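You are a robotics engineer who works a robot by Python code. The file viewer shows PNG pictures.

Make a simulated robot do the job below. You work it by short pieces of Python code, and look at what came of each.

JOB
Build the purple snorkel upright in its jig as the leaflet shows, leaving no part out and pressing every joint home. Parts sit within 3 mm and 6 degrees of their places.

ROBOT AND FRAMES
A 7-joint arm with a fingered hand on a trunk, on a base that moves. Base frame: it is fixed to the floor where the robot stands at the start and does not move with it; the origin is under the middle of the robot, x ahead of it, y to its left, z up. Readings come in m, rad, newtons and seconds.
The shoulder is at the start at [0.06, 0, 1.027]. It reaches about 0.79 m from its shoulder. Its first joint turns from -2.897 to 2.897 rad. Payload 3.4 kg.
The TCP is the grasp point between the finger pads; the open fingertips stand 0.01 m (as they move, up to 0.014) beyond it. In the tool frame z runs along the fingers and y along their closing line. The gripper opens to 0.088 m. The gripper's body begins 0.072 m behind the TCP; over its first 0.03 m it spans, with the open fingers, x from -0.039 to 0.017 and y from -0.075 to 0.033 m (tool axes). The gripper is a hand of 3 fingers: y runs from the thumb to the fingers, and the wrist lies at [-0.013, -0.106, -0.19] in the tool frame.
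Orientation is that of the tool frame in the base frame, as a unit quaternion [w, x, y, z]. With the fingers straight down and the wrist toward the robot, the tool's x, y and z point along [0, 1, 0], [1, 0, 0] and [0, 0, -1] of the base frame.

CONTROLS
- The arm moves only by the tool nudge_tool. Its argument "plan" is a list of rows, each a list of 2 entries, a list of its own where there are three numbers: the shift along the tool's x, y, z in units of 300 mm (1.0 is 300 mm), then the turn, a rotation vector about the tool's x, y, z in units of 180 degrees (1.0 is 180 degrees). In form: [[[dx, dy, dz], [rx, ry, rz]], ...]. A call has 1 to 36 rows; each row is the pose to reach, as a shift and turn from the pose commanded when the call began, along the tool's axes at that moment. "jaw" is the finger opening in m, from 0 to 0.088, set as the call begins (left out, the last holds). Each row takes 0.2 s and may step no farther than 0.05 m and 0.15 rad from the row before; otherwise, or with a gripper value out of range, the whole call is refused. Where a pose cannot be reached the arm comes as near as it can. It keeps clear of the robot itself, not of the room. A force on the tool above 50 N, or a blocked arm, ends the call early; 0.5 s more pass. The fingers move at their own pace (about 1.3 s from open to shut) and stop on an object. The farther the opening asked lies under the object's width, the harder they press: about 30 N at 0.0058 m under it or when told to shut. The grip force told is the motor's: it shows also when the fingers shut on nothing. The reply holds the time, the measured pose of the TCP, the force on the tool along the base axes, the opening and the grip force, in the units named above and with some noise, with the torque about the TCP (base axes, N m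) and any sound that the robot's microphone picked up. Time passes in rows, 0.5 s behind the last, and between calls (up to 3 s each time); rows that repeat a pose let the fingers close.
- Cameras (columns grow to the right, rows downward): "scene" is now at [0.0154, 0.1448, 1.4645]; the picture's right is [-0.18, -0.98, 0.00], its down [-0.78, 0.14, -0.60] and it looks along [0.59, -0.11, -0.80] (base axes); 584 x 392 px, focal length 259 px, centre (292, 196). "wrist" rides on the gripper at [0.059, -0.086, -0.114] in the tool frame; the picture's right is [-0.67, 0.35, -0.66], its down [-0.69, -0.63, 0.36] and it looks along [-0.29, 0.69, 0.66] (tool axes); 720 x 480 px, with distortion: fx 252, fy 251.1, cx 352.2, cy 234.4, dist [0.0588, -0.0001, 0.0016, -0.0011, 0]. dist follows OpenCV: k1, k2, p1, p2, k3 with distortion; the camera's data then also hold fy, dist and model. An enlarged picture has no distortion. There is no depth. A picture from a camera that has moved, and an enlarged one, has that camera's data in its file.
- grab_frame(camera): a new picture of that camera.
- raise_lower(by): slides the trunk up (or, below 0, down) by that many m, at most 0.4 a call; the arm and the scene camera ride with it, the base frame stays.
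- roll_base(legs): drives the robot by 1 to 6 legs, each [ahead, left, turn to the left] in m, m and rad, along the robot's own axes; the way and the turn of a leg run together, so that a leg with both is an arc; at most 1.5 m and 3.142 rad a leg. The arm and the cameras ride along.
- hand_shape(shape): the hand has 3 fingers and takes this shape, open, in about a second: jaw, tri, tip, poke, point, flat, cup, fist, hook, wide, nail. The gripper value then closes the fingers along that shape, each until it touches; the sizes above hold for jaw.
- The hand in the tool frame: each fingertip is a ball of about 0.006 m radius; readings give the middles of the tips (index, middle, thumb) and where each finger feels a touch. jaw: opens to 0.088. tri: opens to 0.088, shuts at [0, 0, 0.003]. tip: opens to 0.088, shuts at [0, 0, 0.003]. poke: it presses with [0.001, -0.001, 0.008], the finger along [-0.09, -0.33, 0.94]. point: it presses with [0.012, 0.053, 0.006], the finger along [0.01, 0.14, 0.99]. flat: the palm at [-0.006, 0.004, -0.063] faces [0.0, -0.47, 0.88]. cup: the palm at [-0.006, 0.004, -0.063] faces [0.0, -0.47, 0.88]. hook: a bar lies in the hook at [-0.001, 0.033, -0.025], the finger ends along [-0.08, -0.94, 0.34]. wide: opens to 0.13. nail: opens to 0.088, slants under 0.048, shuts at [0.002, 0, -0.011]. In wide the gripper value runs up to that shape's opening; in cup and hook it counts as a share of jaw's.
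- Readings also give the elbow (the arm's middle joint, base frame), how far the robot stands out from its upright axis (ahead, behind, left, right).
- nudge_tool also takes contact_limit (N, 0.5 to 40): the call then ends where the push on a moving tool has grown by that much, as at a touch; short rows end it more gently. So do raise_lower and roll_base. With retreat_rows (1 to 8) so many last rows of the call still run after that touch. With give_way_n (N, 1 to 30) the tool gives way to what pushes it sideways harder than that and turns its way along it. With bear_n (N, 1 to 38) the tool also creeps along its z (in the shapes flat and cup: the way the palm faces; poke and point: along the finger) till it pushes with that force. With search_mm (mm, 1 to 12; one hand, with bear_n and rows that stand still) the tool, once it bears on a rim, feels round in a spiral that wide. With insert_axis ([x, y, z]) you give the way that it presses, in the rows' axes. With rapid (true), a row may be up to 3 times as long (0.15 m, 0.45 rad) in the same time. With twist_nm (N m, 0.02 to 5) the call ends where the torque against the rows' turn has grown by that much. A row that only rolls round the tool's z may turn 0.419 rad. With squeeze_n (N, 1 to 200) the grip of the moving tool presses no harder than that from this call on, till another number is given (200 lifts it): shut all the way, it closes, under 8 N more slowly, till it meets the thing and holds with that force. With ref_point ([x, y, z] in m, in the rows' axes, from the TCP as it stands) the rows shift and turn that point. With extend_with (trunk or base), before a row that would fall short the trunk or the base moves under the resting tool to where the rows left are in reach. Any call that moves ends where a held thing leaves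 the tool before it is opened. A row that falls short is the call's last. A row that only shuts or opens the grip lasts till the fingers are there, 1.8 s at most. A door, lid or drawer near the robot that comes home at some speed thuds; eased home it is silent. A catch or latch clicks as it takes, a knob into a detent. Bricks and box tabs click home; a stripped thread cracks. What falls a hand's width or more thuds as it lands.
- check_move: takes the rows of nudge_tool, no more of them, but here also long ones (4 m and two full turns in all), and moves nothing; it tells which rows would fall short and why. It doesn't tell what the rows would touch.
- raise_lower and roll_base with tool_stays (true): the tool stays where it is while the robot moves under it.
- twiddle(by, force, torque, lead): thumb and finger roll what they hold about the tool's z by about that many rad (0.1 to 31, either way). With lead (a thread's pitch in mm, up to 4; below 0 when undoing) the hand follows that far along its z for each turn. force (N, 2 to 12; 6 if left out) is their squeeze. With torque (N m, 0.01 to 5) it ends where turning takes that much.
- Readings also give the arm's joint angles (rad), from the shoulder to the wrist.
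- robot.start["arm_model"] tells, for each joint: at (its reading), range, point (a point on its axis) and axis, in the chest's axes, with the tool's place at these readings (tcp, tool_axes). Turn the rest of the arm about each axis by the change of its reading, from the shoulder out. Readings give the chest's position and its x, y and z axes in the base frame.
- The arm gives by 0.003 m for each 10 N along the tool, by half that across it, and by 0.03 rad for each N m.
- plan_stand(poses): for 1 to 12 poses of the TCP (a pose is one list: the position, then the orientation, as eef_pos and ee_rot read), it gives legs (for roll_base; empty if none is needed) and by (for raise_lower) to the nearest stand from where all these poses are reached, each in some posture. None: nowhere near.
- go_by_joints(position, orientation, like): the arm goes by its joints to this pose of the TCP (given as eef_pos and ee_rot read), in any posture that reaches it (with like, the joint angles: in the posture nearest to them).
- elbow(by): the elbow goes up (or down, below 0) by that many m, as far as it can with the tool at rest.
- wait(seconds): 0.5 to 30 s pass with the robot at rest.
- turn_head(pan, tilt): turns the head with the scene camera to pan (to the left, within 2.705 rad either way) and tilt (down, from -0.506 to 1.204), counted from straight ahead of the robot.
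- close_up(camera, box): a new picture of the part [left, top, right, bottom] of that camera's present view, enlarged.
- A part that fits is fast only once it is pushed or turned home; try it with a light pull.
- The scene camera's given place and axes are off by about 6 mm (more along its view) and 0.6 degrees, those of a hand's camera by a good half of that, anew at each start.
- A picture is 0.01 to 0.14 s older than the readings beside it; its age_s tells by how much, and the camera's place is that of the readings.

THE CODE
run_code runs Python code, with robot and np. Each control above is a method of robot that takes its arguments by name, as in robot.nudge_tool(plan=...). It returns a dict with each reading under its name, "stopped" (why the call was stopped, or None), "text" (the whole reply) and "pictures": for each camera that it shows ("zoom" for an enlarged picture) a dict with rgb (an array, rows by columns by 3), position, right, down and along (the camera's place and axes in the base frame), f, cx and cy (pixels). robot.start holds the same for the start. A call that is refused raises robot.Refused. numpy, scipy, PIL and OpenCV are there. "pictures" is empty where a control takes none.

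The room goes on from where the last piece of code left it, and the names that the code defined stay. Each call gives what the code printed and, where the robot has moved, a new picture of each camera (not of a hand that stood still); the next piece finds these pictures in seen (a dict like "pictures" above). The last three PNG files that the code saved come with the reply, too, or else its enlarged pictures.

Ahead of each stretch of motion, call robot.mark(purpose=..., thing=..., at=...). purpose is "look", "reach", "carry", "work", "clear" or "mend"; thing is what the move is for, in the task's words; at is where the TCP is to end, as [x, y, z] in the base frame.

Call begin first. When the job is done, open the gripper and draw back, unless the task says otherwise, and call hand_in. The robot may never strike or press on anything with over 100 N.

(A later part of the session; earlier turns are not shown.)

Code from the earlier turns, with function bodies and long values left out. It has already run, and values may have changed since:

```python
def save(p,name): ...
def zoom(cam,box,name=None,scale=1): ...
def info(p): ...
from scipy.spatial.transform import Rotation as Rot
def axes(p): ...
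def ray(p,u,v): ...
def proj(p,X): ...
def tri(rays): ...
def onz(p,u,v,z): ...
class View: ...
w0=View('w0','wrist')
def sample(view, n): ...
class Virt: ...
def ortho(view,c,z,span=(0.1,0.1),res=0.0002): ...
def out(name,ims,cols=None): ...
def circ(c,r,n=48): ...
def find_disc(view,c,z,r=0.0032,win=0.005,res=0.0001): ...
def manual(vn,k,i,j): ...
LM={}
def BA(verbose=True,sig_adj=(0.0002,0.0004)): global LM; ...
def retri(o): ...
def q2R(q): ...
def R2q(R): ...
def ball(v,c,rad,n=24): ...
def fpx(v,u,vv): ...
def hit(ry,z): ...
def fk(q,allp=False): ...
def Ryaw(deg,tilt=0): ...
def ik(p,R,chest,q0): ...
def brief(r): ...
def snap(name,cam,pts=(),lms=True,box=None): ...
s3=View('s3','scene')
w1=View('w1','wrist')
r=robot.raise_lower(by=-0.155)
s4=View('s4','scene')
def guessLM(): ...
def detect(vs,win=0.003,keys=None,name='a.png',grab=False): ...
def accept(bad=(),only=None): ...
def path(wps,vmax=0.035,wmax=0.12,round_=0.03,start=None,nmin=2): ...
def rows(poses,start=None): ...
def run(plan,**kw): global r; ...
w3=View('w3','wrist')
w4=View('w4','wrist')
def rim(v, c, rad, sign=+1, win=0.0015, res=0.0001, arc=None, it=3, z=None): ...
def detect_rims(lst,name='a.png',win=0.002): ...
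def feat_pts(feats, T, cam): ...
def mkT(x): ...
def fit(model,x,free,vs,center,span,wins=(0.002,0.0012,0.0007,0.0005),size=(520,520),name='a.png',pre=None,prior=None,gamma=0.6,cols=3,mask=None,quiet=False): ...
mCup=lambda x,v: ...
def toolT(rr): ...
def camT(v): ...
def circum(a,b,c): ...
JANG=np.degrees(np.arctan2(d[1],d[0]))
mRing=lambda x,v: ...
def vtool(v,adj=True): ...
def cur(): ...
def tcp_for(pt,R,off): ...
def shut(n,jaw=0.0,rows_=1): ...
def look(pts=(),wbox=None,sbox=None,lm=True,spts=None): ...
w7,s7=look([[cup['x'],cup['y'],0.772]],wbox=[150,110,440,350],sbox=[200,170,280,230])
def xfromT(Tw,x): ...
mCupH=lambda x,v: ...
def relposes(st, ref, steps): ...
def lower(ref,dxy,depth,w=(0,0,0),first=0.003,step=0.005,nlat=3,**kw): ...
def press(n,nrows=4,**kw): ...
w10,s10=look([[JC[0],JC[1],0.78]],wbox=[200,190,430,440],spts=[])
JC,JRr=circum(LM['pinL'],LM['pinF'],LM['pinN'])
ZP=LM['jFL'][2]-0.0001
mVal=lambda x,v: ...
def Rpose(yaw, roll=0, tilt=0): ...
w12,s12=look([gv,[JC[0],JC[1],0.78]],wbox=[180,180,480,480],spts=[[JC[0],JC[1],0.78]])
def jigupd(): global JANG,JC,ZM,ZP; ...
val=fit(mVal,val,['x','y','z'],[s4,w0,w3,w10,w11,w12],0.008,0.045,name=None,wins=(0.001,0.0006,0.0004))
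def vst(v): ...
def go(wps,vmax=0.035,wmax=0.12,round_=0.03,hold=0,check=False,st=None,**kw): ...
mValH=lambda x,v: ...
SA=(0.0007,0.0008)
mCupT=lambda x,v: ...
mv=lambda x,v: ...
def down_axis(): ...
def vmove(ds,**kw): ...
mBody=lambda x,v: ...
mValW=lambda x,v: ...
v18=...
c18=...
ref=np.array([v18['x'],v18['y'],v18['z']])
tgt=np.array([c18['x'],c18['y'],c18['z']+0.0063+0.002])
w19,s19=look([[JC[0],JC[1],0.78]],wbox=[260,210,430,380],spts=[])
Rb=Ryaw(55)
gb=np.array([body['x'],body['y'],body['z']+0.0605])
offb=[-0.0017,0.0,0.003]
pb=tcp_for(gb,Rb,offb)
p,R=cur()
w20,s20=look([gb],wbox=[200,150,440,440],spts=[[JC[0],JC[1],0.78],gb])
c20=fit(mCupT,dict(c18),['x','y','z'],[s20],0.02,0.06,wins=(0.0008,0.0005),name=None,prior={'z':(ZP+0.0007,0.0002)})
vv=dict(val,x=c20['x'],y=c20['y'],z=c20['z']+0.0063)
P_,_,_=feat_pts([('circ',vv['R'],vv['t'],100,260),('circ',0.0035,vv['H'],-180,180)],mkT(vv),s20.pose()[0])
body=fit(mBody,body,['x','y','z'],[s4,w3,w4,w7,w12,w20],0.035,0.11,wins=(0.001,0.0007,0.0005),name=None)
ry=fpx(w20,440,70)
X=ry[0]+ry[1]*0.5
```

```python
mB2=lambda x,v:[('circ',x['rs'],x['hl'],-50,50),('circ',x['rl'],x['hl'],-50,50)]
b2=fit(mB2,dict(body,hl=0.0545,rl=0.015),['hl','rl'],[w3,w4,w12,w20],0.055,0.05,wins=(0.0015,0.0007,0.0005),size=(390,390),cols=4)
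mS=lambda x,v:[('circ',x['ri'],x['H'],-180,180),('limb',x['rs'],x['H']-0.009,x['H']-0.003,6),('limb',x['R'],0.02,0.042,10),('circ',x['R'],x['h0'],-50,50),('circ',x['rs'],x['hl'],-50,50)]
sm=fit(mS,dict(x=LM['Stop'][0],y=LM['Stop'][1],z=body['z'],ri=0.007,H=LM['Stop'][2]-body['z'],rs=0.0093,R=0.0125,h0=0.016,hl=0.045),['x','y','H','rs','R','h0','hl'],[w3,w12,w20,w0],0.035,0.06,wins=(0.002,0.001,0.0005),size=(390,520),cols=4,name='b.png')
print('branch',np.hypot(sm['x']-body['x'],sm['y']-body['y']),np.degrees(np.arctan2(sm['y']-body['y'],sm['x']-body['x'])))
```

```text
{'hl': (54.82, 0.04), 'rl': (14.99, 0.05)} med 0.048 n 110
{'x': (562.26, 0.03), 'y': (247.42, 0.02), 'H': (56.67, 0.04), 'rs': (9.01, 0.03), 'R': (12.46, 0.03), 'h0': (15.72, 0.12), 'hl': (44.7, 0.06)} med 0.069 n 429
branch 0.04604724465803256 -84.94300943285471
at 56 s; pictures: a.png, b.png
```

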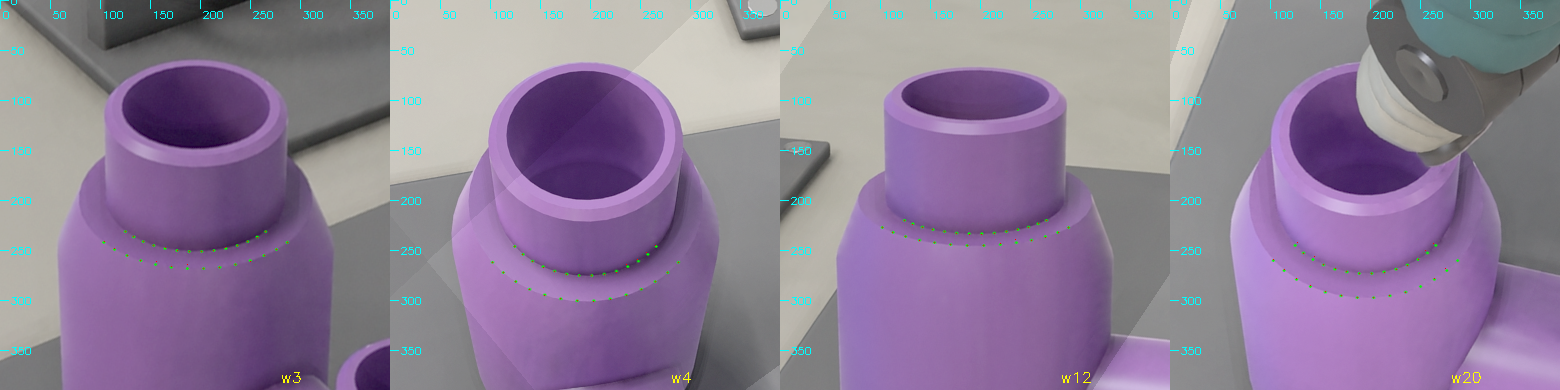

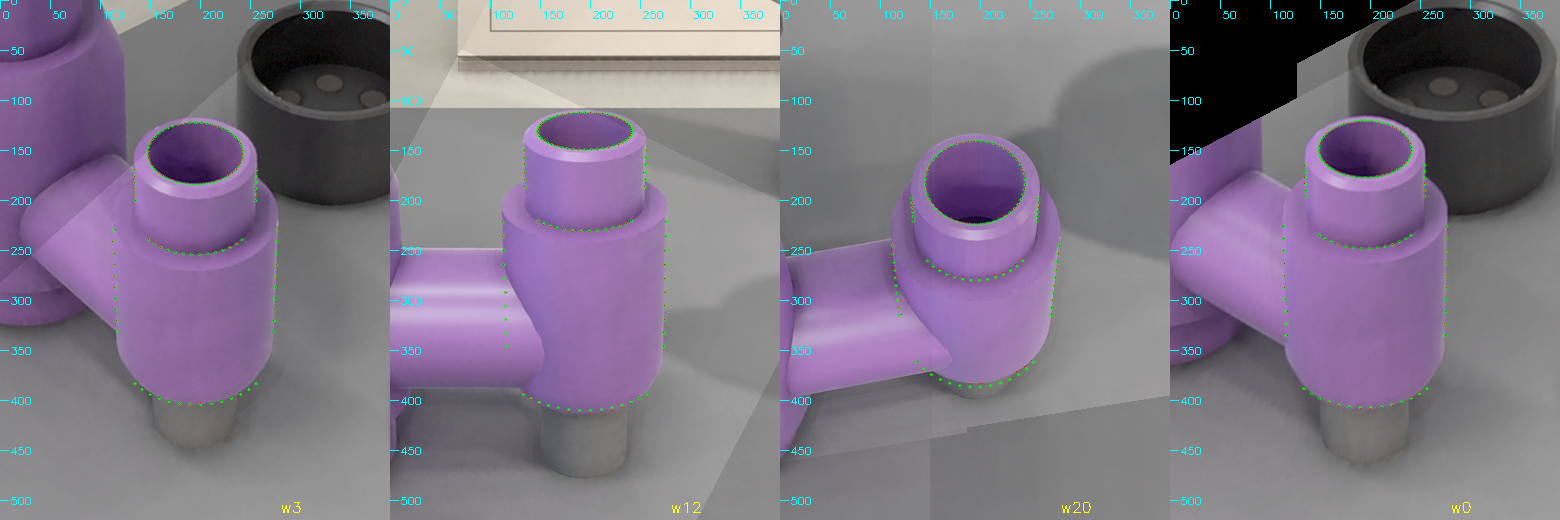

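```python
gb=np.array([body['x'],body['y'],body['z']+0.0608]); offb=[-0.0016,0.0,0.003]; pb=tcp_for(gb,Rb,offb); print(pb)
go([(pb+[0,0,0.02],Rb),(pb,Rb)],vmax=0.008,round_=0.005,st=vst(w20),jaw=0.038,contact_limit=5)
print(r['fingertips'])
if not r['stopped']: shut(18,rows_=2)
w21,s21=look([gb],wbox=[220,200,440,440],spts=[gb])
detect([w21],keys=['s','g','lN'],name='b.png',grab=True,win=0.002)
out('a.png',[Virt(v,gb+[0,-0.015,-0.015],0.12,(780,780)).show(gamma=0.7,grid=50) for v in (s21,w21)])
```

```text
[0.5569 0.2942 0.8212]
t=58.1 | stopped=None | eef_pos=[0.5571, 0.293, 0.8208] | ee_rot=[0.0, 0.3, 0.954, 0.001] | ft_force=[-0.9, -0.3, 0.5] | moment=[0.0, -0.01, -0.02] | gripper_width=0.0356 | grasp_force=0.1 | joint angles=[-0.304, 0.199, 0.11, 1.841, 0.553, 0.607, -0.934]
   extra {"joints allow a turn about the tool's z of": [0.349, -1.92]}
   now [0.5587 0.2945 0.8218] err mm [1.8 0.3 0.6] mrad [5.  2.1 1. ]
[[0.0048, 0.0251, 0.0045], [-0.0095, 0.0249, 0.0033], [0.0005, -0.0248, 0.0028]]
t=59.7 | stopped=None | eef_pos=[0.5572, 0.2931, 0.8207] | ee_rot=[0.0, 0.3, 0.954, 0.002] | ft_force=[0.2, 1.4, -1.1] | moment=[0.0, -0.02, 0.01] | gripper_width=0.0139 | grasp_force=14.2 | joint angles=[-0.304, 0.199, 0.11, 1.841, 0.553, 0.607, -0.935]
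   extra {'mean force': [0.06, 0.29, 0.15], 'touch': [[0.0048, 0.0086, 0.0045], [-0.0087, 0.0099, 0.0024], [-0.0014, -0.0121, 0.0022]], "joints allow a turn about the tool's z of": [0.349, -1.92]}
   tips [[0.0046, 0.0107, 0.0034], [-0.0098, 0.0136, 0.0038], [0.0006, -0.0151, 0.0014]]
views w21 s21
at 60 s; pictures: scene, wrist, b.png, a.png
```

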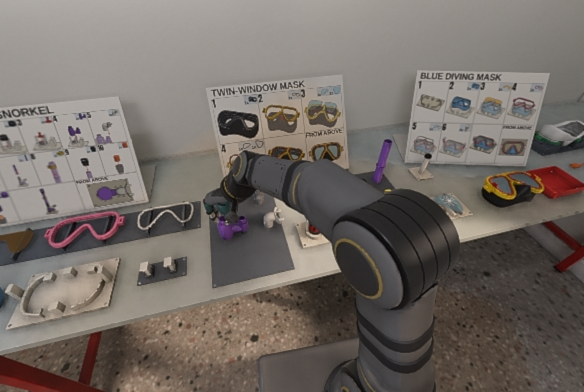

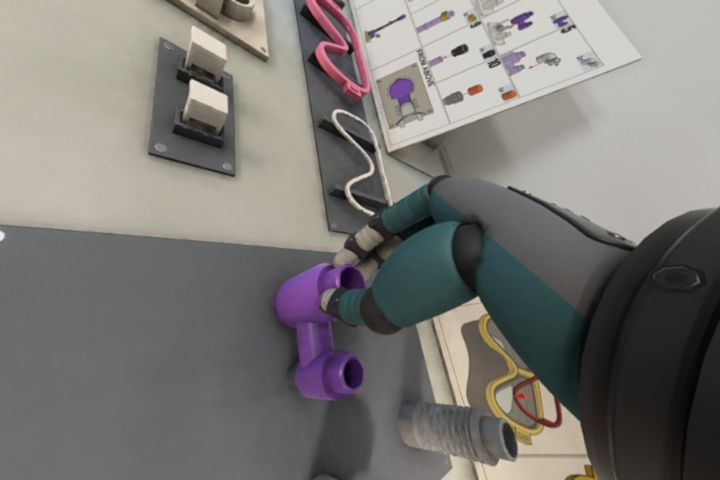

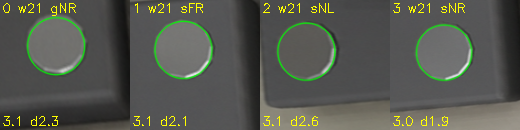

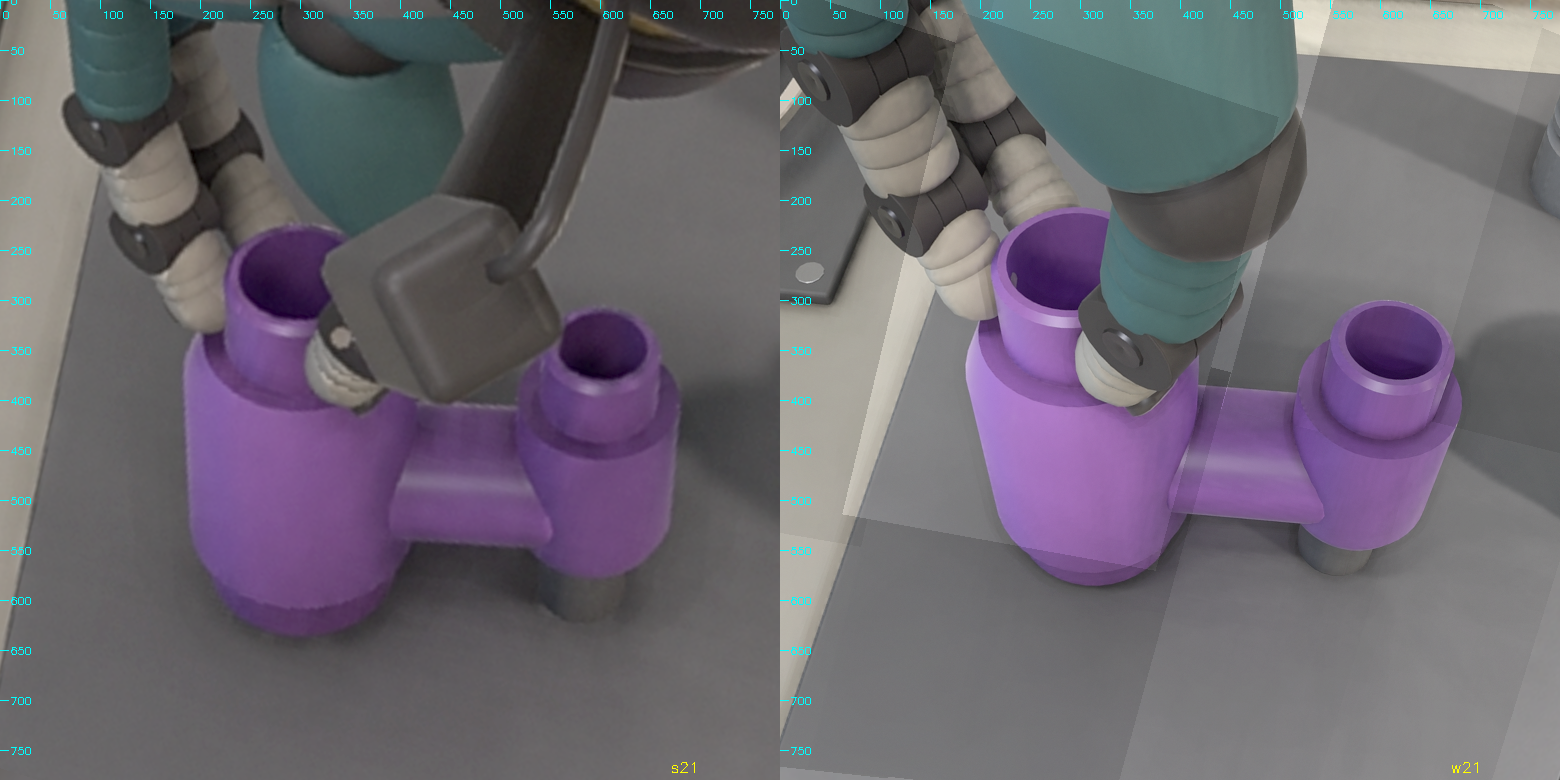

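```python
accept(); SA=(0.0009,0.0008)
_fp=feat_pts
def feat_pts(feats,T,cam):
    groups=[];curg=(np.zeros(3),[])
    for f in feats:
        if f[0]=='at': groups.append(curg); curg=(np.array(f[1:4],float),[])
        else: curg[1].append(f)
    groups.append(curg); o=[]
    for off,fs in groups:
        if not fs: continue
        T2=T.copy(); T2[:3,3]=T[:3,3]+T[:3,:3]@off
        pts=[f for f in fs if f[0]=='pts']; fs=[f for f in fs if f[0]!='pts']
        if fs: o.append(_fp(fs,T2,cam))
        for f in pts: o.append((np.array(f[1])@T2[:3,:3].T+T2[:3,3],np.array(f[2])@T2[:3,:3].T,np.zeros(len(f[1]))))
    return np.vstack([a[0] for a in o]),np.vstack([a[1] for a in o]),np.concatenate([a[2] for a in o])
def mkT(x):
    T=np.eye(4); T[:3,:3]=Rot.from_rotvec([x.get('rx',0),x.get('ry',0),0]).as_matrix()@Rot.from_rotvec([0,0,x.get('yaw',0)]).as_matrix(); T[:3,3]=[x['x'],x['y'],x['z']]; return T
def xfromT(Tw,x):
    a=Tw[:3,2]; x=dict(x); x.update(x=float(Tw[0,3]),y=float(Tw[1,3]),z=float(Tw[2,3]),rx=float(-np.arcsin(a[1])),ry=float(np.arcsin(a[0])))
    Q=Rot.from_rotvec([x['rx'],x['ry'],0]).as_matrix().T@Tw[:3,:3]; x['yaw']=float(np.arctan2(Q[1,0],Q[0,0])); return x
def sh(x): print({k:round(float(x.get(k,0))*1000,1) for k in ('x','y','z','rx','ry')},'yaw',round(np.degrees(x.get('yaw',0)),2))
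def mBodyH(x,v):
    return [('circ',0.0092,0.0688,-170,-10),('limb',0.018,0.014,0.044,12,(-1,)),('limb',0.018,0.012,0.018,3,(1,)),('circ',0.01494,0.0,-55,55),('circ',0.018,0.0108,-60,50),
            ('at',0.04605,0,0),('circ',0.007,0.0567,-180,180),('limb',0.009,0.047,0.054,5),('limb',0.01246,0.018,0.043,10,(1,)),('circ',0.01246,0.0157,-40,60),('circ',0.009,0.0447,-50,50)]
BA(sig_adj=SA,verbose=False); jigupd(); print(w21.R0@w21.adj[:3]*1000)
b21=fit(mBodyH,dict(x=body['x'],y=body['y'],z=body['z'],yaw=np.radians(-84.94)),['x','y','z','rx','ry','yaw'],[s21,w21],0.04,0.14,size=(780,780),wins=(0.0015,0.0007,0.0005),name='c.png'); sh(b21)
H21=np.linalg.inv(vtool(w21))@mkT(b21); print(H21)
Tgoal=mkT(dict(x=JC[0],y=JC[1],z=0.826,yaw=np.radians(JANG))); Ttool=Tgoal@np.linalg.inv(H21); print(Ttool)
```

```text
JC [0.5282 0.06  ] ZP 0.7606 ZM 0.7566 ang -85.05
[-1.1502 -0.3181 -0.8239]
{'x': (557.88, 0.09), 'y': (292.48, 0.07), 'z': (757.9, 0.11), 'rx': (6.95, 1.47), 'ry': (7.33, 1.36), 'yaw': (-1452.02, 1.84)} med 0.088 n 324
{'x': 557.9, 'y': 292.5, 'z': 757.9, 'rx': 6.9, 'ry': 7.3} yaw -83.19
[[-0.6652 -0.7466 -0.0064 -0.0016]
 [-0.7466  0.6652  0.0016 -0.0016]
 [ 0.0031  0.0058 -1.      0.063 ]
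 [ 0.      0.      0.      1.    ]]
[[-0.8012  0.5984  0.0061  0.5275]
 [ 0.5984  0.8012 -0.0025  0.0624]
 [-0.0064  0.0016 -1.      0.889 ]
 [ 0.      0.      0.      1.    ]]
at 60 s; pictures: c.png
```

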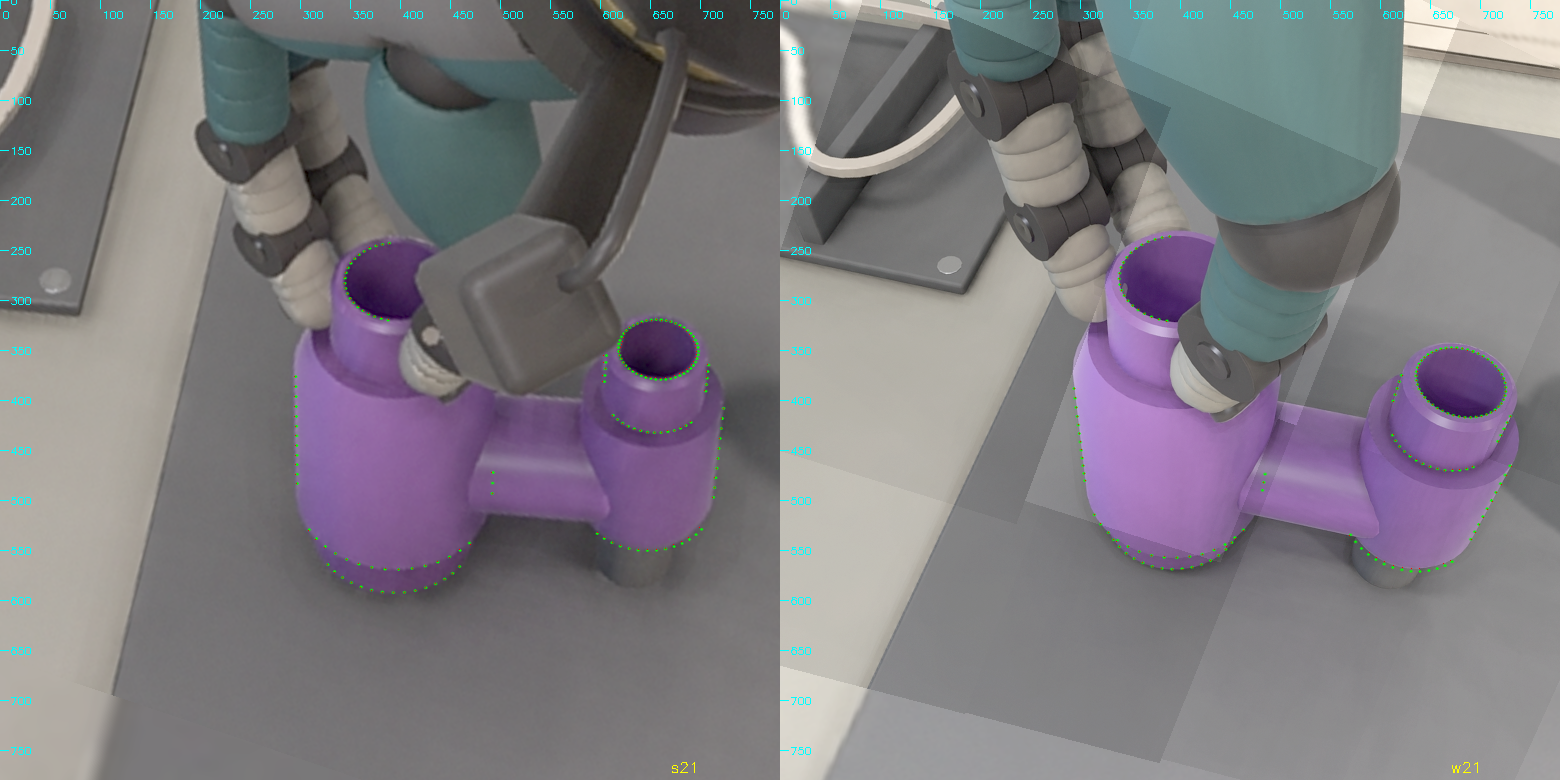

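```python
robot.mark(purpose="carry",thing="purple body (step 4) onto the cup",at=(Ttool[:3,3]-[0,0,0.054]).tolist())
p,R=vst(w21); pa,Ra=Ttool[:3,3],Ttool[:3,:3]
go([(p+[0,0,0.082],R),(pa+[0,0,0.014],Ra),(pa,Ra)],vmax=0.027,round_=0.022,st=(p,R))
w22,s22=look([[JC[0],JC[1],0.86],[JC[0],JC[1],0.80]],wbox=[130,220,420,480],sbox=[285,170,360,255])
detect([w22],keys=['j','pin','lN','lFR'],name='b.png',grab=True,win=0.003)
out('a.png',[Virt(v,[JC[0],JC[1]-0.015,0.83],0.15,(780,780)).show(gamma=0.7,grid=50) for v in (s22,w22)])
```

```text
t=63.7 | stopped=None | eef_pos=[0.5259, 0.0603, 0.8892] | ee_rot=[0.004, 0.316, 0.949, 0.001] | ft_force=[-0.2, -0.3, -0.7] | moment=[0.05, -0.03, 0.02] | gripper_width=0.0137 | grasp_force=18.2 | joint angles=[0.002, -0.08, -0.243, 1.937, 0.654, 1.093, -1.431]
   extra {'touch': [[0.0045, 0.0068, 0.0029], [-0.0085, 0.0103, 0.003], [-0.0006, -0.0102, 0.0013]], "joints allow a turn about the tool's z of": [3.316, -1.745]}
   now [0.5253 0.0615 0.8889] err mm [-2.2 -0.8 -0.2] mrad [ 4.2  0.1 -2.1]
views w22 s22
at 64 s; pictures: scene, wrist, b.png, a.png
```

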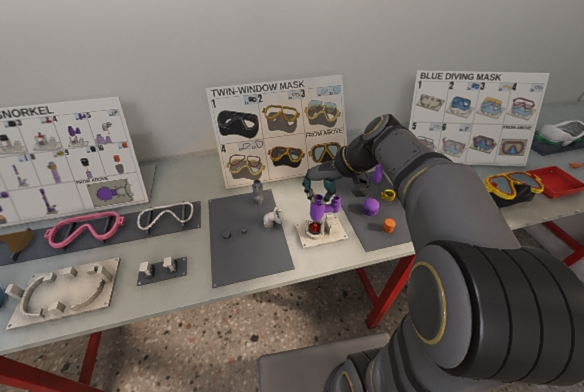

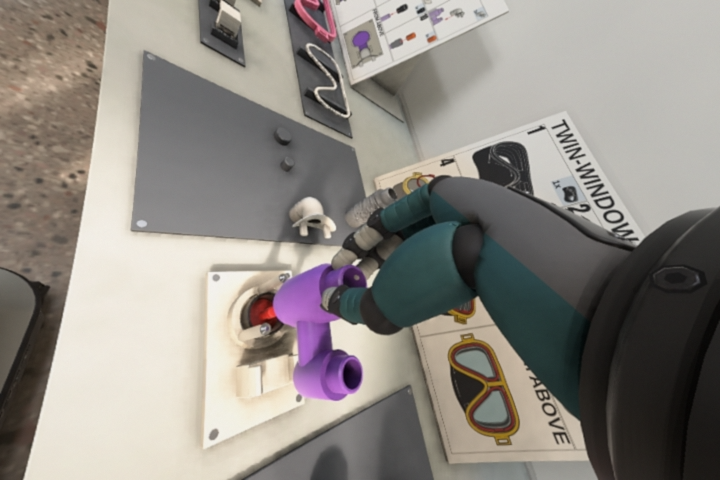

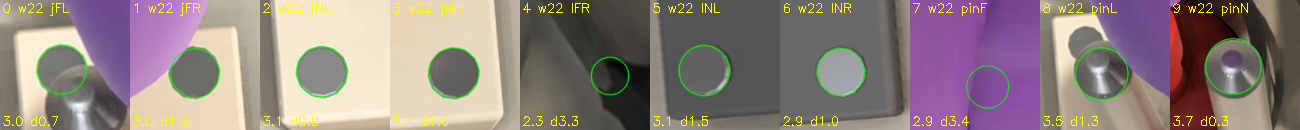

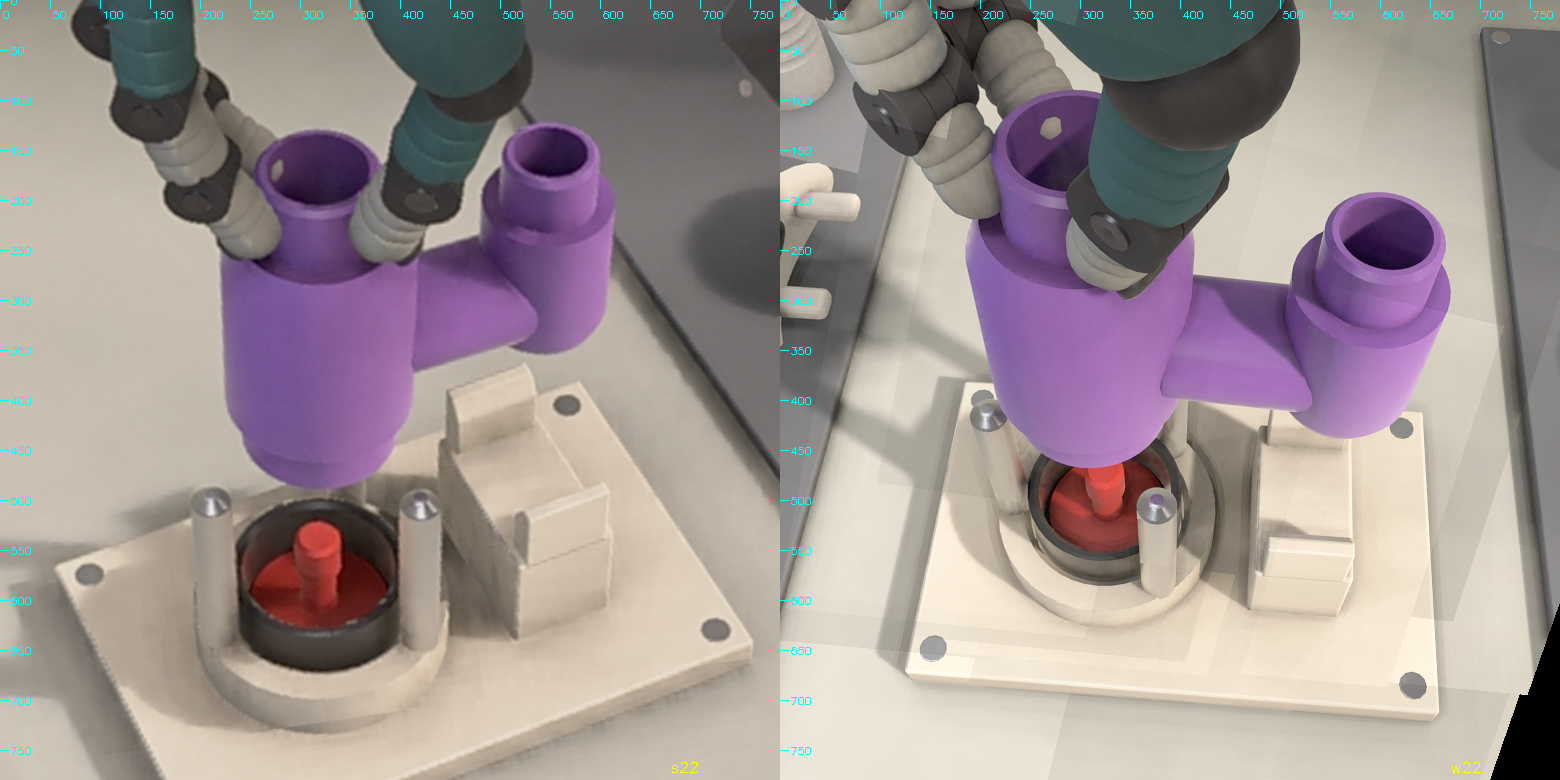

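```python
accept(only=[1,2,3,5,6,9]); detect([s22],keys=['j','pinL','pinN'],name='b.png',grab=True,win=0.001); accept()
BA(sig_adj=SA,verbose=False); jigupd(); print(w22.R0@w22.adj[:3]*1000,s22.adj*1000)
def mBodyH(x,v):
    m=[('circ',0.0092,0.0688,-170,-10),('limb',0.018,0.014,0.044,12,(-1,)),('circ',0.018,0.0108,-60,50),
            ('at',0.04605,0,0),('circ',0.007,0.0567,-180,180),('limb',0.009,0.047,0.054,5),('limb',0.01246,0.018,0.043,10,(1,)),('circ',0.01246,0.0157,-40,60),('circ',0.009,0.0447,-50,50)]
    if v.cam=='scene': m=[('circ',0.01494,0.0,-55,55),('limb',0.018,0.012,0.018,3,(1,))]+m
    else: m=[('circ',0.01494,0.0,-35,35)]+m
    return m
x0=xfromT(vtool(w22)@H21,b21); sh(x0)
b22=fit(mBodyH,x0,['x','y','z','rx','ry','yaw'],[s22,w22],0.04,0.14,size=(780,780),wins=(0.0015,0.0007,0.0005),name='a.png'); sh(b22)
c22=fit(mCupT,dict(c18),['x','y','z'],[s22,w22],0.02,0.06,wins=(0.0008,0.0005),name=None)
mv=lambda x,v:([('circ',x['R'],x['t'],110,250),('circ',0.0035,x['H'],-180,180)] if v.cam=='scene' else [('circ',x['R'],x['t'],-130,-60),('circ',x['R'],x['t'],90,130),('limb',0.0035,0.003,0.011,6)])
v22=fit(mv,dict(val,x=c22['x'],y=c22['y'],z=c22['z']+0.0063),['x','y','z'],[s22,w22],0.01,0.05,wins=(0.001,0.0005),name='c.png')
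```

```text
JC [0.5281 0.0598] ZP 0.7609 ZM 0.7569 ang -85.08
[ 0.5033 -0.1214 -0.5463] [0.0193 0.1125 0.0154 0.2134 0.0644 0.0696]
{'x': 526.6, 'y': 59.3, 'z': 825.4, 'rx': 3.6, 'ry': -1.3} yaw -85.1
{'x': (526.64, 0.09), 'y': (59.73, 0.06), 'z': (826.06, 0.09), 'rx': (20.06, 1.28), 'ry': (18.29, 1.62), 'yaw': (-1517.97, 1.66)} med 0.085 n 315
{'x': 526.6, 'y': 59.7, 'z': 826.1, 'rx': 20.1, 'ry': 18.3} yaw -86.97
{'x': (528.01, 0.11), 'y': (59.94, 0.06), 'z': (761.79, 0.19)} med 0.164 n 99
{'x': (526.99, 0.19), 'y': (59.42, 0.06), 'z': (769.13, 0.24)} med 0.192 n 80
at 64 s; pictures: b.png, a.png, c.png
```

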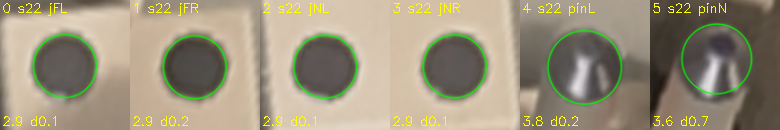

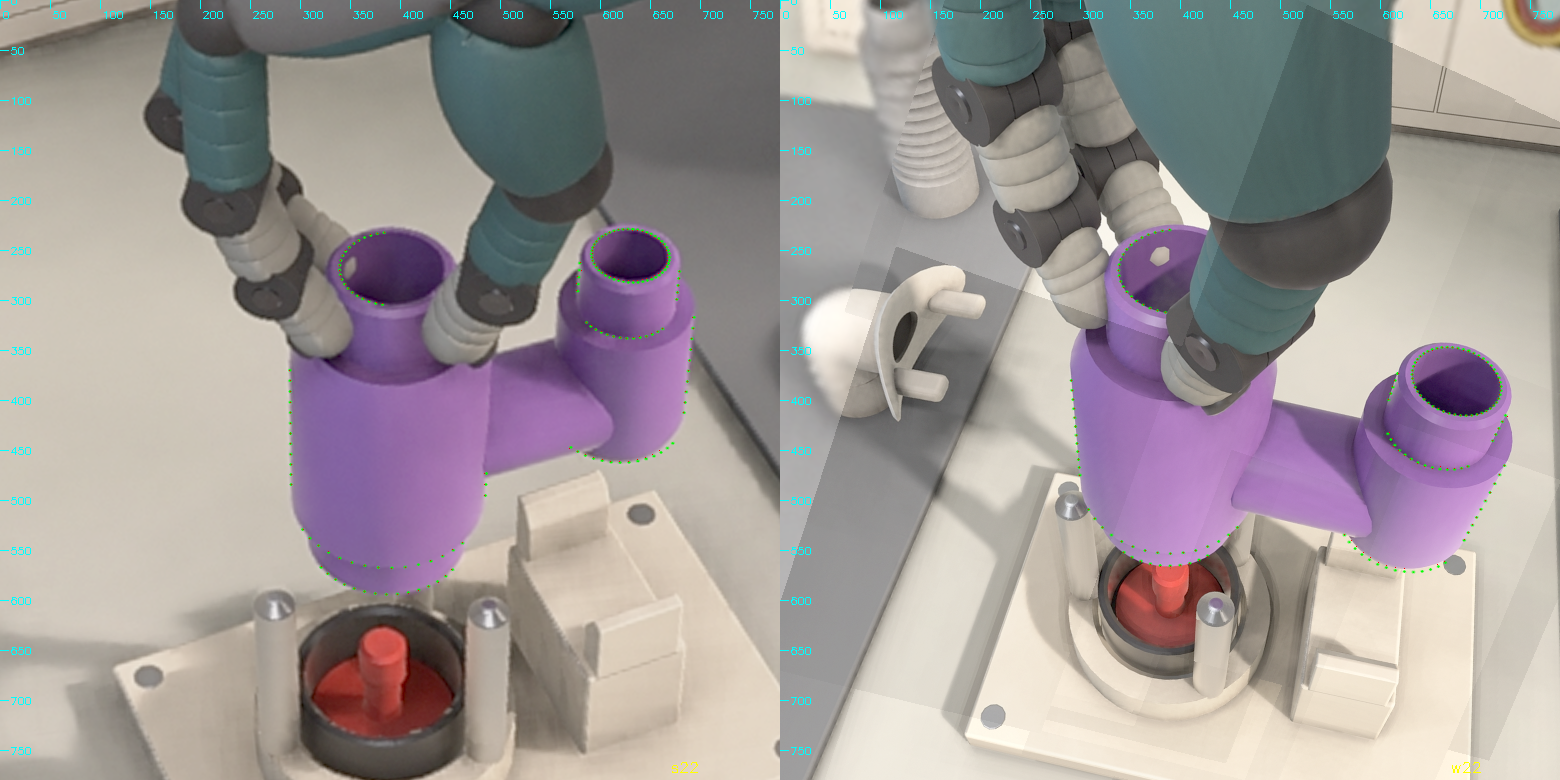

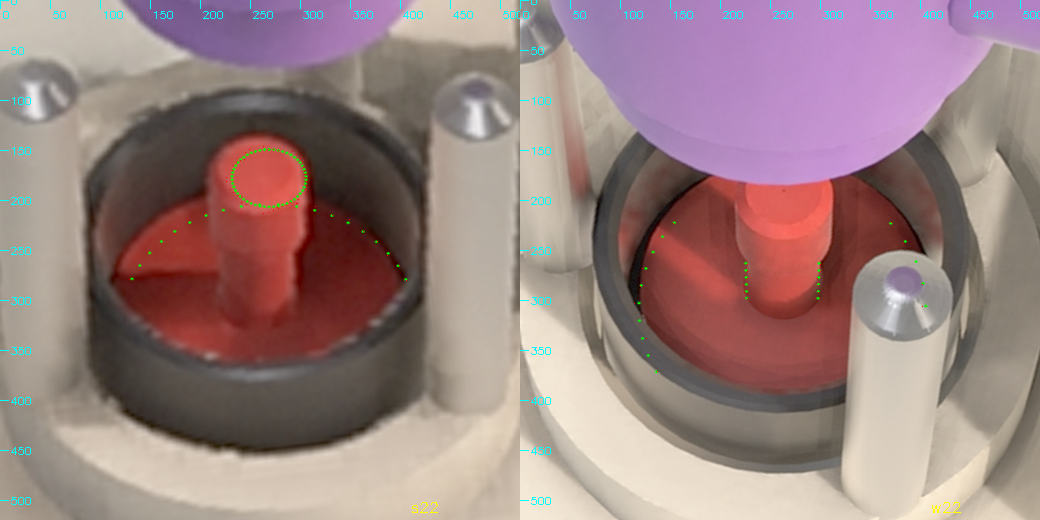

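```python
v22=fit(mv,dict(val,x=0.5285,y=0.0601,z=0.7690),['x','y','z','rx','ry'],[s22,w22],0.01,0.05,wins=(0.0005,0.0004),name='c.png')
def align_w(x,yaw=None):
    R0=mkT(x)[:3,:3]; R1=Rot.from_rotvec([0,0,x.get('yaw',0) if yaw is None else yaw]).as_matrix(); return Rot.from_matrix(R1@R0.T).as_rotvec()
ref=np.array([b22['x'],b22['y'],b22['z']]); w=align_w(b22,np.radians(JANG)); print(w)
if abs(v22['z']-0.7685)<0.002 and abs(v22['rx'])+abs(v22['ry'])<0.08:
    lower(ref,JC-ref[:2],0.0537+0.002,w=w,contact_limit=6,nlat=4)
    w23,s23=look([[JC[0],JC[1],0.80]],wbox=[160,220,420,480],sbox=[285,185,360,255])
    detect([w23],keys=['j','lN'],name='b.png',grab=True,win=0.003)
    out('a.png',[Virt(v,[JC[0],JC[1]-0.015,0.80],0.12,(780,780)).show(gamma=0.7,grid=50) for v in (s23,w23)])
```

```text
{'x': (529.11, 0.16), 'y': (60.02, 0.06), 'z': (769.01, 0.22), 'rx': (-9.43, 4.2), 'ry': (-18.98, 4.4)} med 0.09 n 91
[-0.0198 -0.0186  0.033 ]
t=67.0 | stopped=None | eef_pos=[0.5248, 0.0627, 0.836] | ee_rot=[0.017, 0.303, 0.953, -0.005] | ft_force=[1.0, -0.3, 3.4] | moment=[0.02, 0.02, -0.01] | gripper_width=0.0137 | grasp_force=18.0 | joint angles=[-0.003, -0.033, -0.248, 2.065, 0.735, 0.956, -1.604]
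   extra {'touch': [[0.0032, 0.007, 0.0035], [-0.0088, 0.0102, 0.0018], [-0.002, -0.0107, 0.0022]], "joints allow a turn about the tool's z of": [4.189, -2.094]}
   moved mm [  2.4   1.7 -52.9] planned [  0.2   1.3 -55.8]
    []
views w23 s23
at 67 s; pictures: scene, wrist, c.png, b.png, a.png
```

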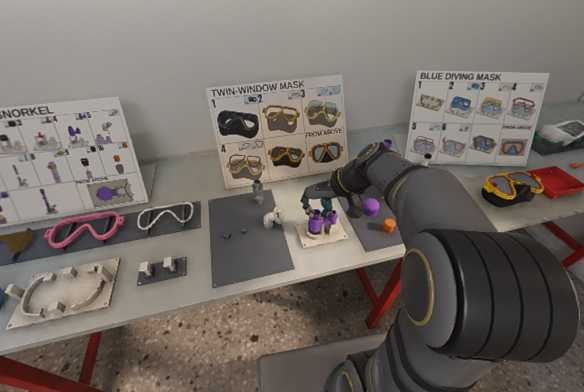

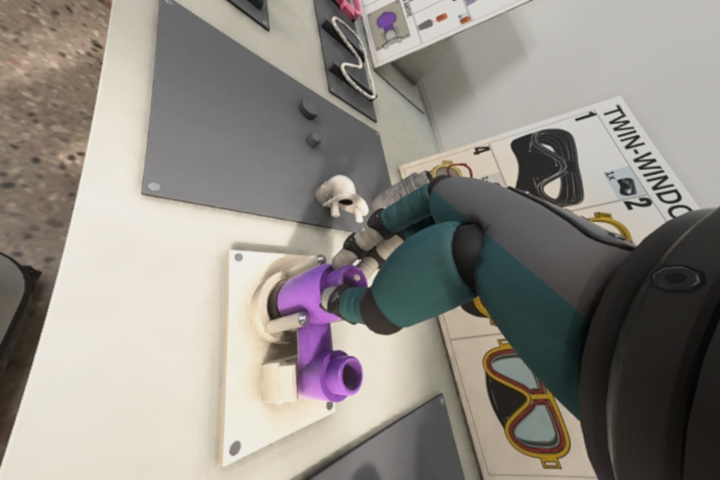

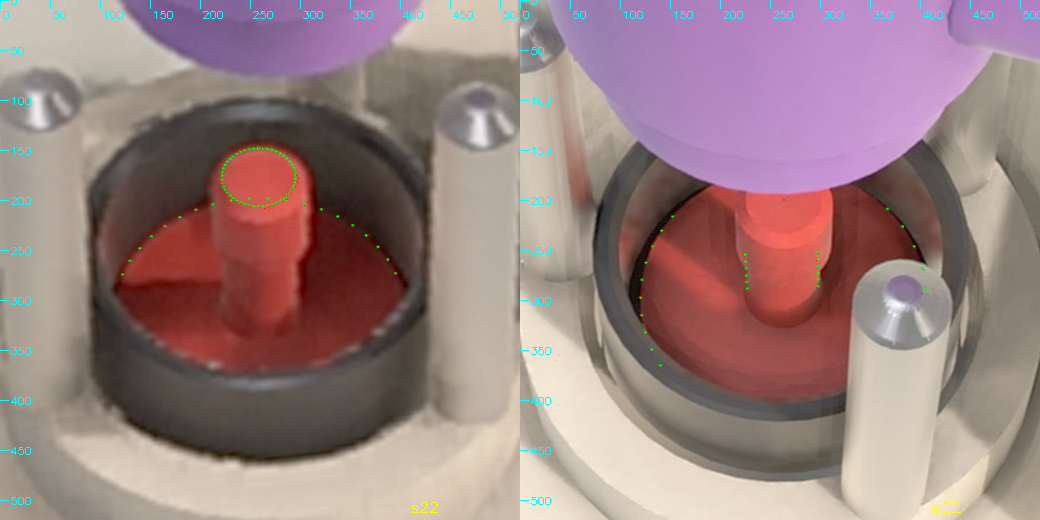

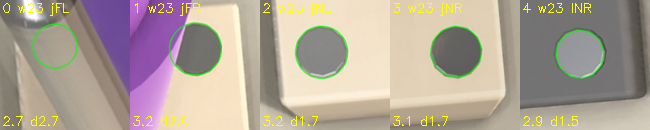

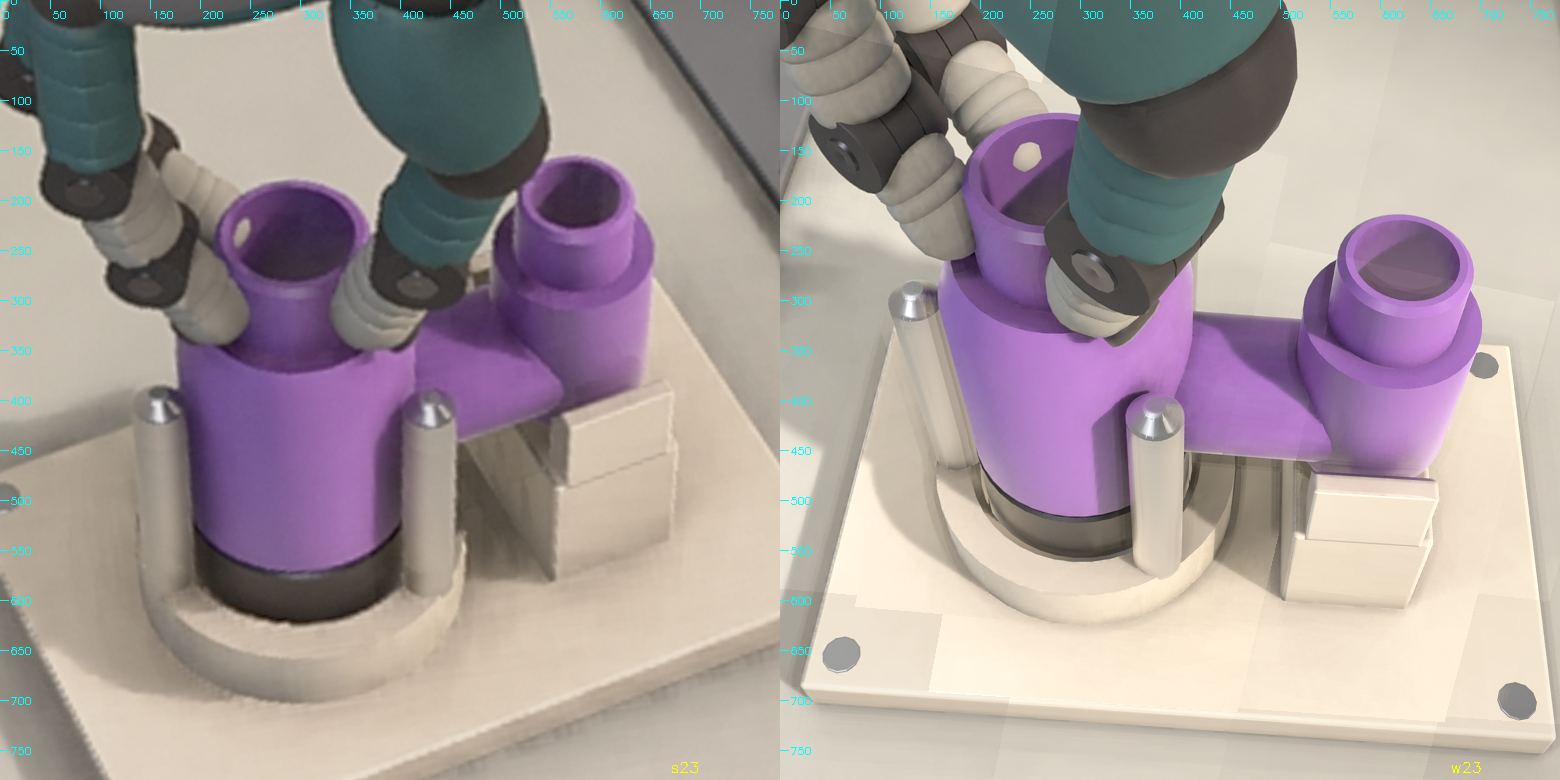

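```python
accept(only=[1,2,3,4]); BA(sig_adj=SA,verbose=False); jigupd()
def mBodyJ(x,v):
    return [('circ',0.0092,0.0688,-170,-10),('limb',0.018,0.03,0.044,6,(-1,)),('circ',0.018,0.0108,-40,20),
            ('at',0.04605,0,0),('circ',0.007,0.0567,-180,180),('limb',0.009,0.047,0.054,5),('limb',0.01246,0.025,0.043,8,(1,)),('circ',0.009,0.0447,-50,50)]
b23=fit(mBodyJ,dict(b22,x=JC[0],y=JC[1],z=0.7735,rx=0,ry=0,yaw=np.radians(JANG)),['x','y','z','rx','ry','yaw'],[s23,w23],0.04,0.14,size=(780,780),wins=(0.0015,0.0007,0.0005),name='c.png'); sh(b23)
robot.mark(purpose="work",thing="purple body (step 4), press home",at=(cur()[0]-[0,0,0.002]).tolist())
press(22,nrows=6,insert_axis=down_axis()); print(r['text'])
w24,s24=look([[JC[0],JC[1],0.80]],wbox=[220,220,400,440],sbox=[295,195,350,250])
detect([w24],keys=['j','lN'],name='b.png',grab=True,win=0.003)
```

```text
JC [0.5281 0.0601] ZP 0.7611 ZM 0.757 ang -85.05
{'x': (528.94, 0.14), 'y': (60.22, 0.1), 'z': (773.12, 0.14), 'rx': (1.46, 1.85), 'ry': (-8.68, 2.19), 'yaw': (-1501.97, 2.05)} med 0.078 n 237
{'x': 528.9, 'y': 60.2, 'z': 773.1, 'rx': 1.5, 'ry': -8.7} yaw -86.06
t=68.4 | stopped=None | eef_pos=[0.5257, 0.0643, 0.833] | ee_rot=[0.021, 0.303, 0.953, -0.004] | ft_force=[-2.4, 1.9, 20.1] | moment=[0.05, 0.05, 0.0] | gripper_width=0.0139 | grasp_force=18.1 | joint angles=[-0.005, -0.03, -0.244, 2.072, 0.74, 0.941, -1.613]
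   extra {'mean force': [-0.97, 1.3, 15.76], 'touch': [[0.0034, 0.0072, 0.0054], [-0.0082, 0.0112, 0.0019], [-0.0017, -0.0116, 0.0024]], "joints allow a turn about the tool's z of": [0.873, -2.094], 'heard': 'snap'}
   moved mm [-1.8  0.8 -4.9]
    ['mean force: [-0.97, 1.3, 15.76]', 'touch: [[0.0034, 0.0072, 0.0054], [-0.0082, 0.0112, 0.0019], [-0.0017, -0.0116, 0.0024]]', "joints allow a turn about the tool's z of: [0.873, -2.094]", 'heard: snap']
t: 68.4
eef_pos: [0.5257, 0.0643, 0.833]
ee_rot: [0.021, 0.303, 0.953, -0.004]
ft_force: [-2.4, 1.9, 20.1]
mean force: [-0.97, 1.3, 15.76]
moment: [0.05, 0.05, 0.0]
gripper_width: 0.0139
grasp_force: 18.1
shape: jaw
fingertips: [[0.005, 0.0089, 0.0032], [-0.0085, 0.0134, 0.0031], [-0.0011, -0.0143, 0.0023]]
touch: [[0.0034, 0.0072, 0.0054], [-0.0082, 0.0112, 0.0019], [-0.0017, -0.0116, 0.0024]]
joint angles: [-0.005, -0.03, -0.244, 2.072, 0.74, 0.941, -1.613]
elbow: [0.1875, 0.0407, 1.1322]
joints allow a turn about the tool's z of: [0.873, -2.094]
trunk travel left (down, up): [-0.345, 0.245]
robot x, y, heading: [0.1004, 0.0483, 0.002]
stands out: [0.466, 0.258, 0.279, 0.278]
chest position: [0.0978, 0.0512, 0.8712]
chest axes: [[1.0, 0.0001, 0.0021], [-0.0001, 1.0, -0.0007], [-0.0021, 0.0007, 1.0]]
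head pan, tilt: [-0.15, 0.799]
heard: snap
views w24 s24
at 68 s; pictures: scene, wrist, c.png, b.png
```

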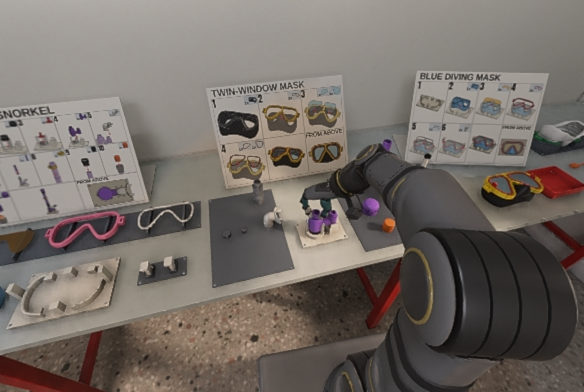

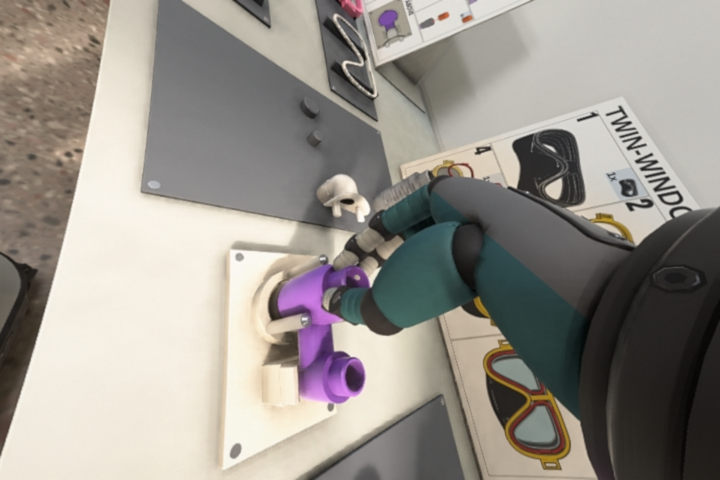

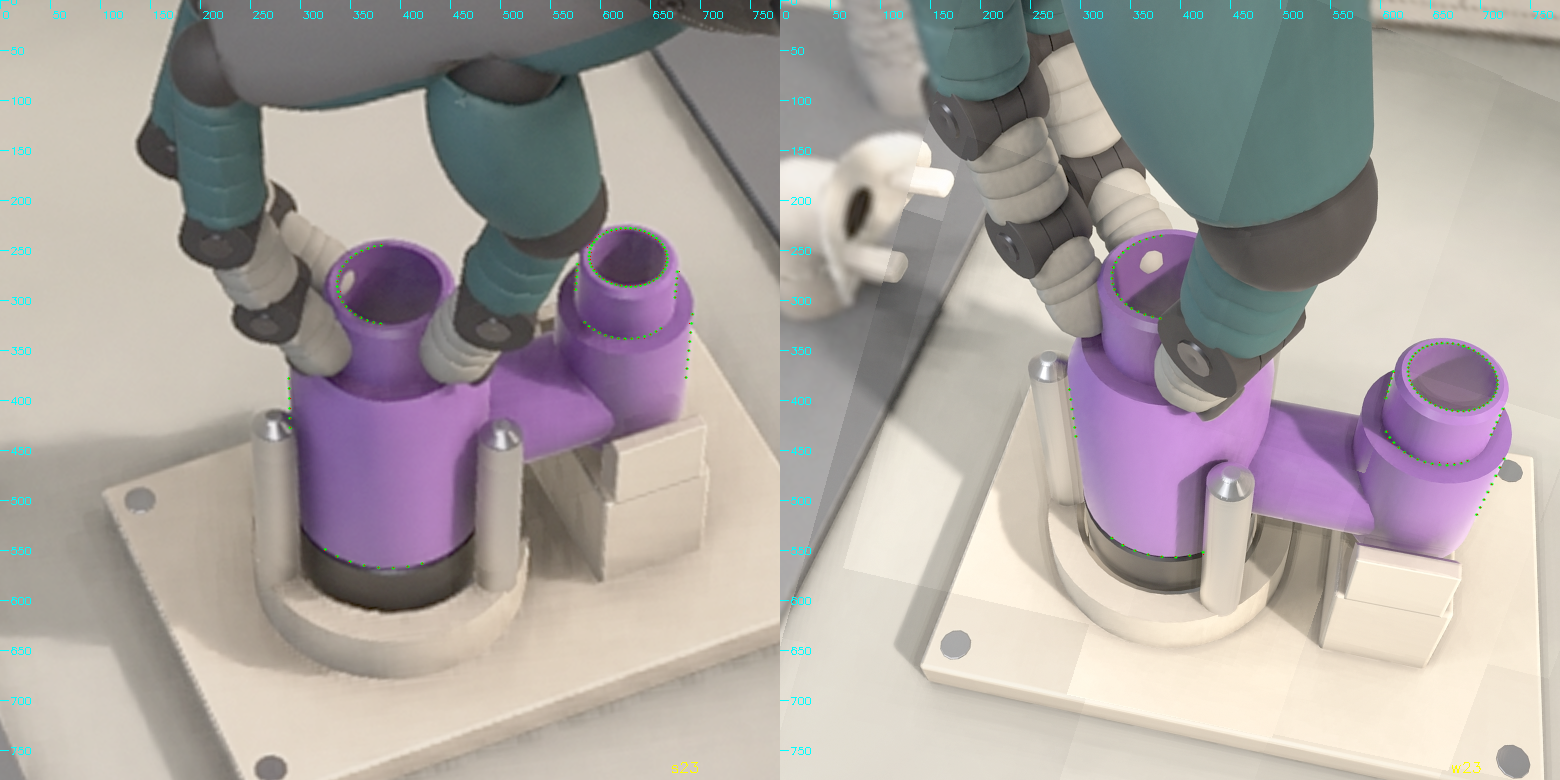

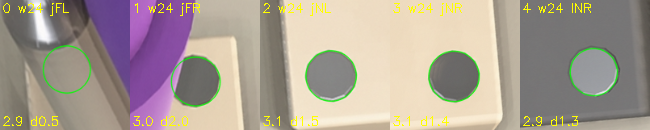

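```python
accept(only=[2,3,4]); w24.cover([300,160,380,240]); BA(sig_adj=SA,verbose=False); jigupd()
b24=fit(mBodyJ,b23,['x','y','z','rx','ry','yaw'],[s24,w24],0.04,0.14,size=(780,780),wins=(0.0015,0.0007,0.0005),name=None); sh(b24)
mM0=lambda x,v:[('circ',x['R'],0.0003,-70,70),('limb',x['R'],0.002,0.010,6)]
mo=fit(mM0,dict(x=0.5745,y=0.180,z=0.7575,R=0.012),['x','y','z','R'],[s3,s4,w0,w1,w3,w10],0.022,0.085,wins=(0.003,0.0015,0.0007,0.0005),gamma=1.6)
```

```text
JC [0.5281 0.06  ] ZP 0.761 ZM 0.7569 ang -85.06
{'x': (528.74, 0.18), 'y': (59.91, 0.09), 'z': (771.45, 0.14), 'rx': (-9.86, 1.78), 'ry': (10.0, 2.72), 'yaw': (-1501.43, 2.27)} med 0.081 n 237
{'x': 528.7, 'y': 59.9, 'z': 771.5, 'rx': -9.9, 'ry': 10.0} yaw -86.03
{'x': (577.98, 0.06), 'y': (179.7, 0.04), 'z': (756.73, 0.09), 'R': (12.56, 0.03)} med 0.034 n 187
at 68 s; pictures: a.png
```

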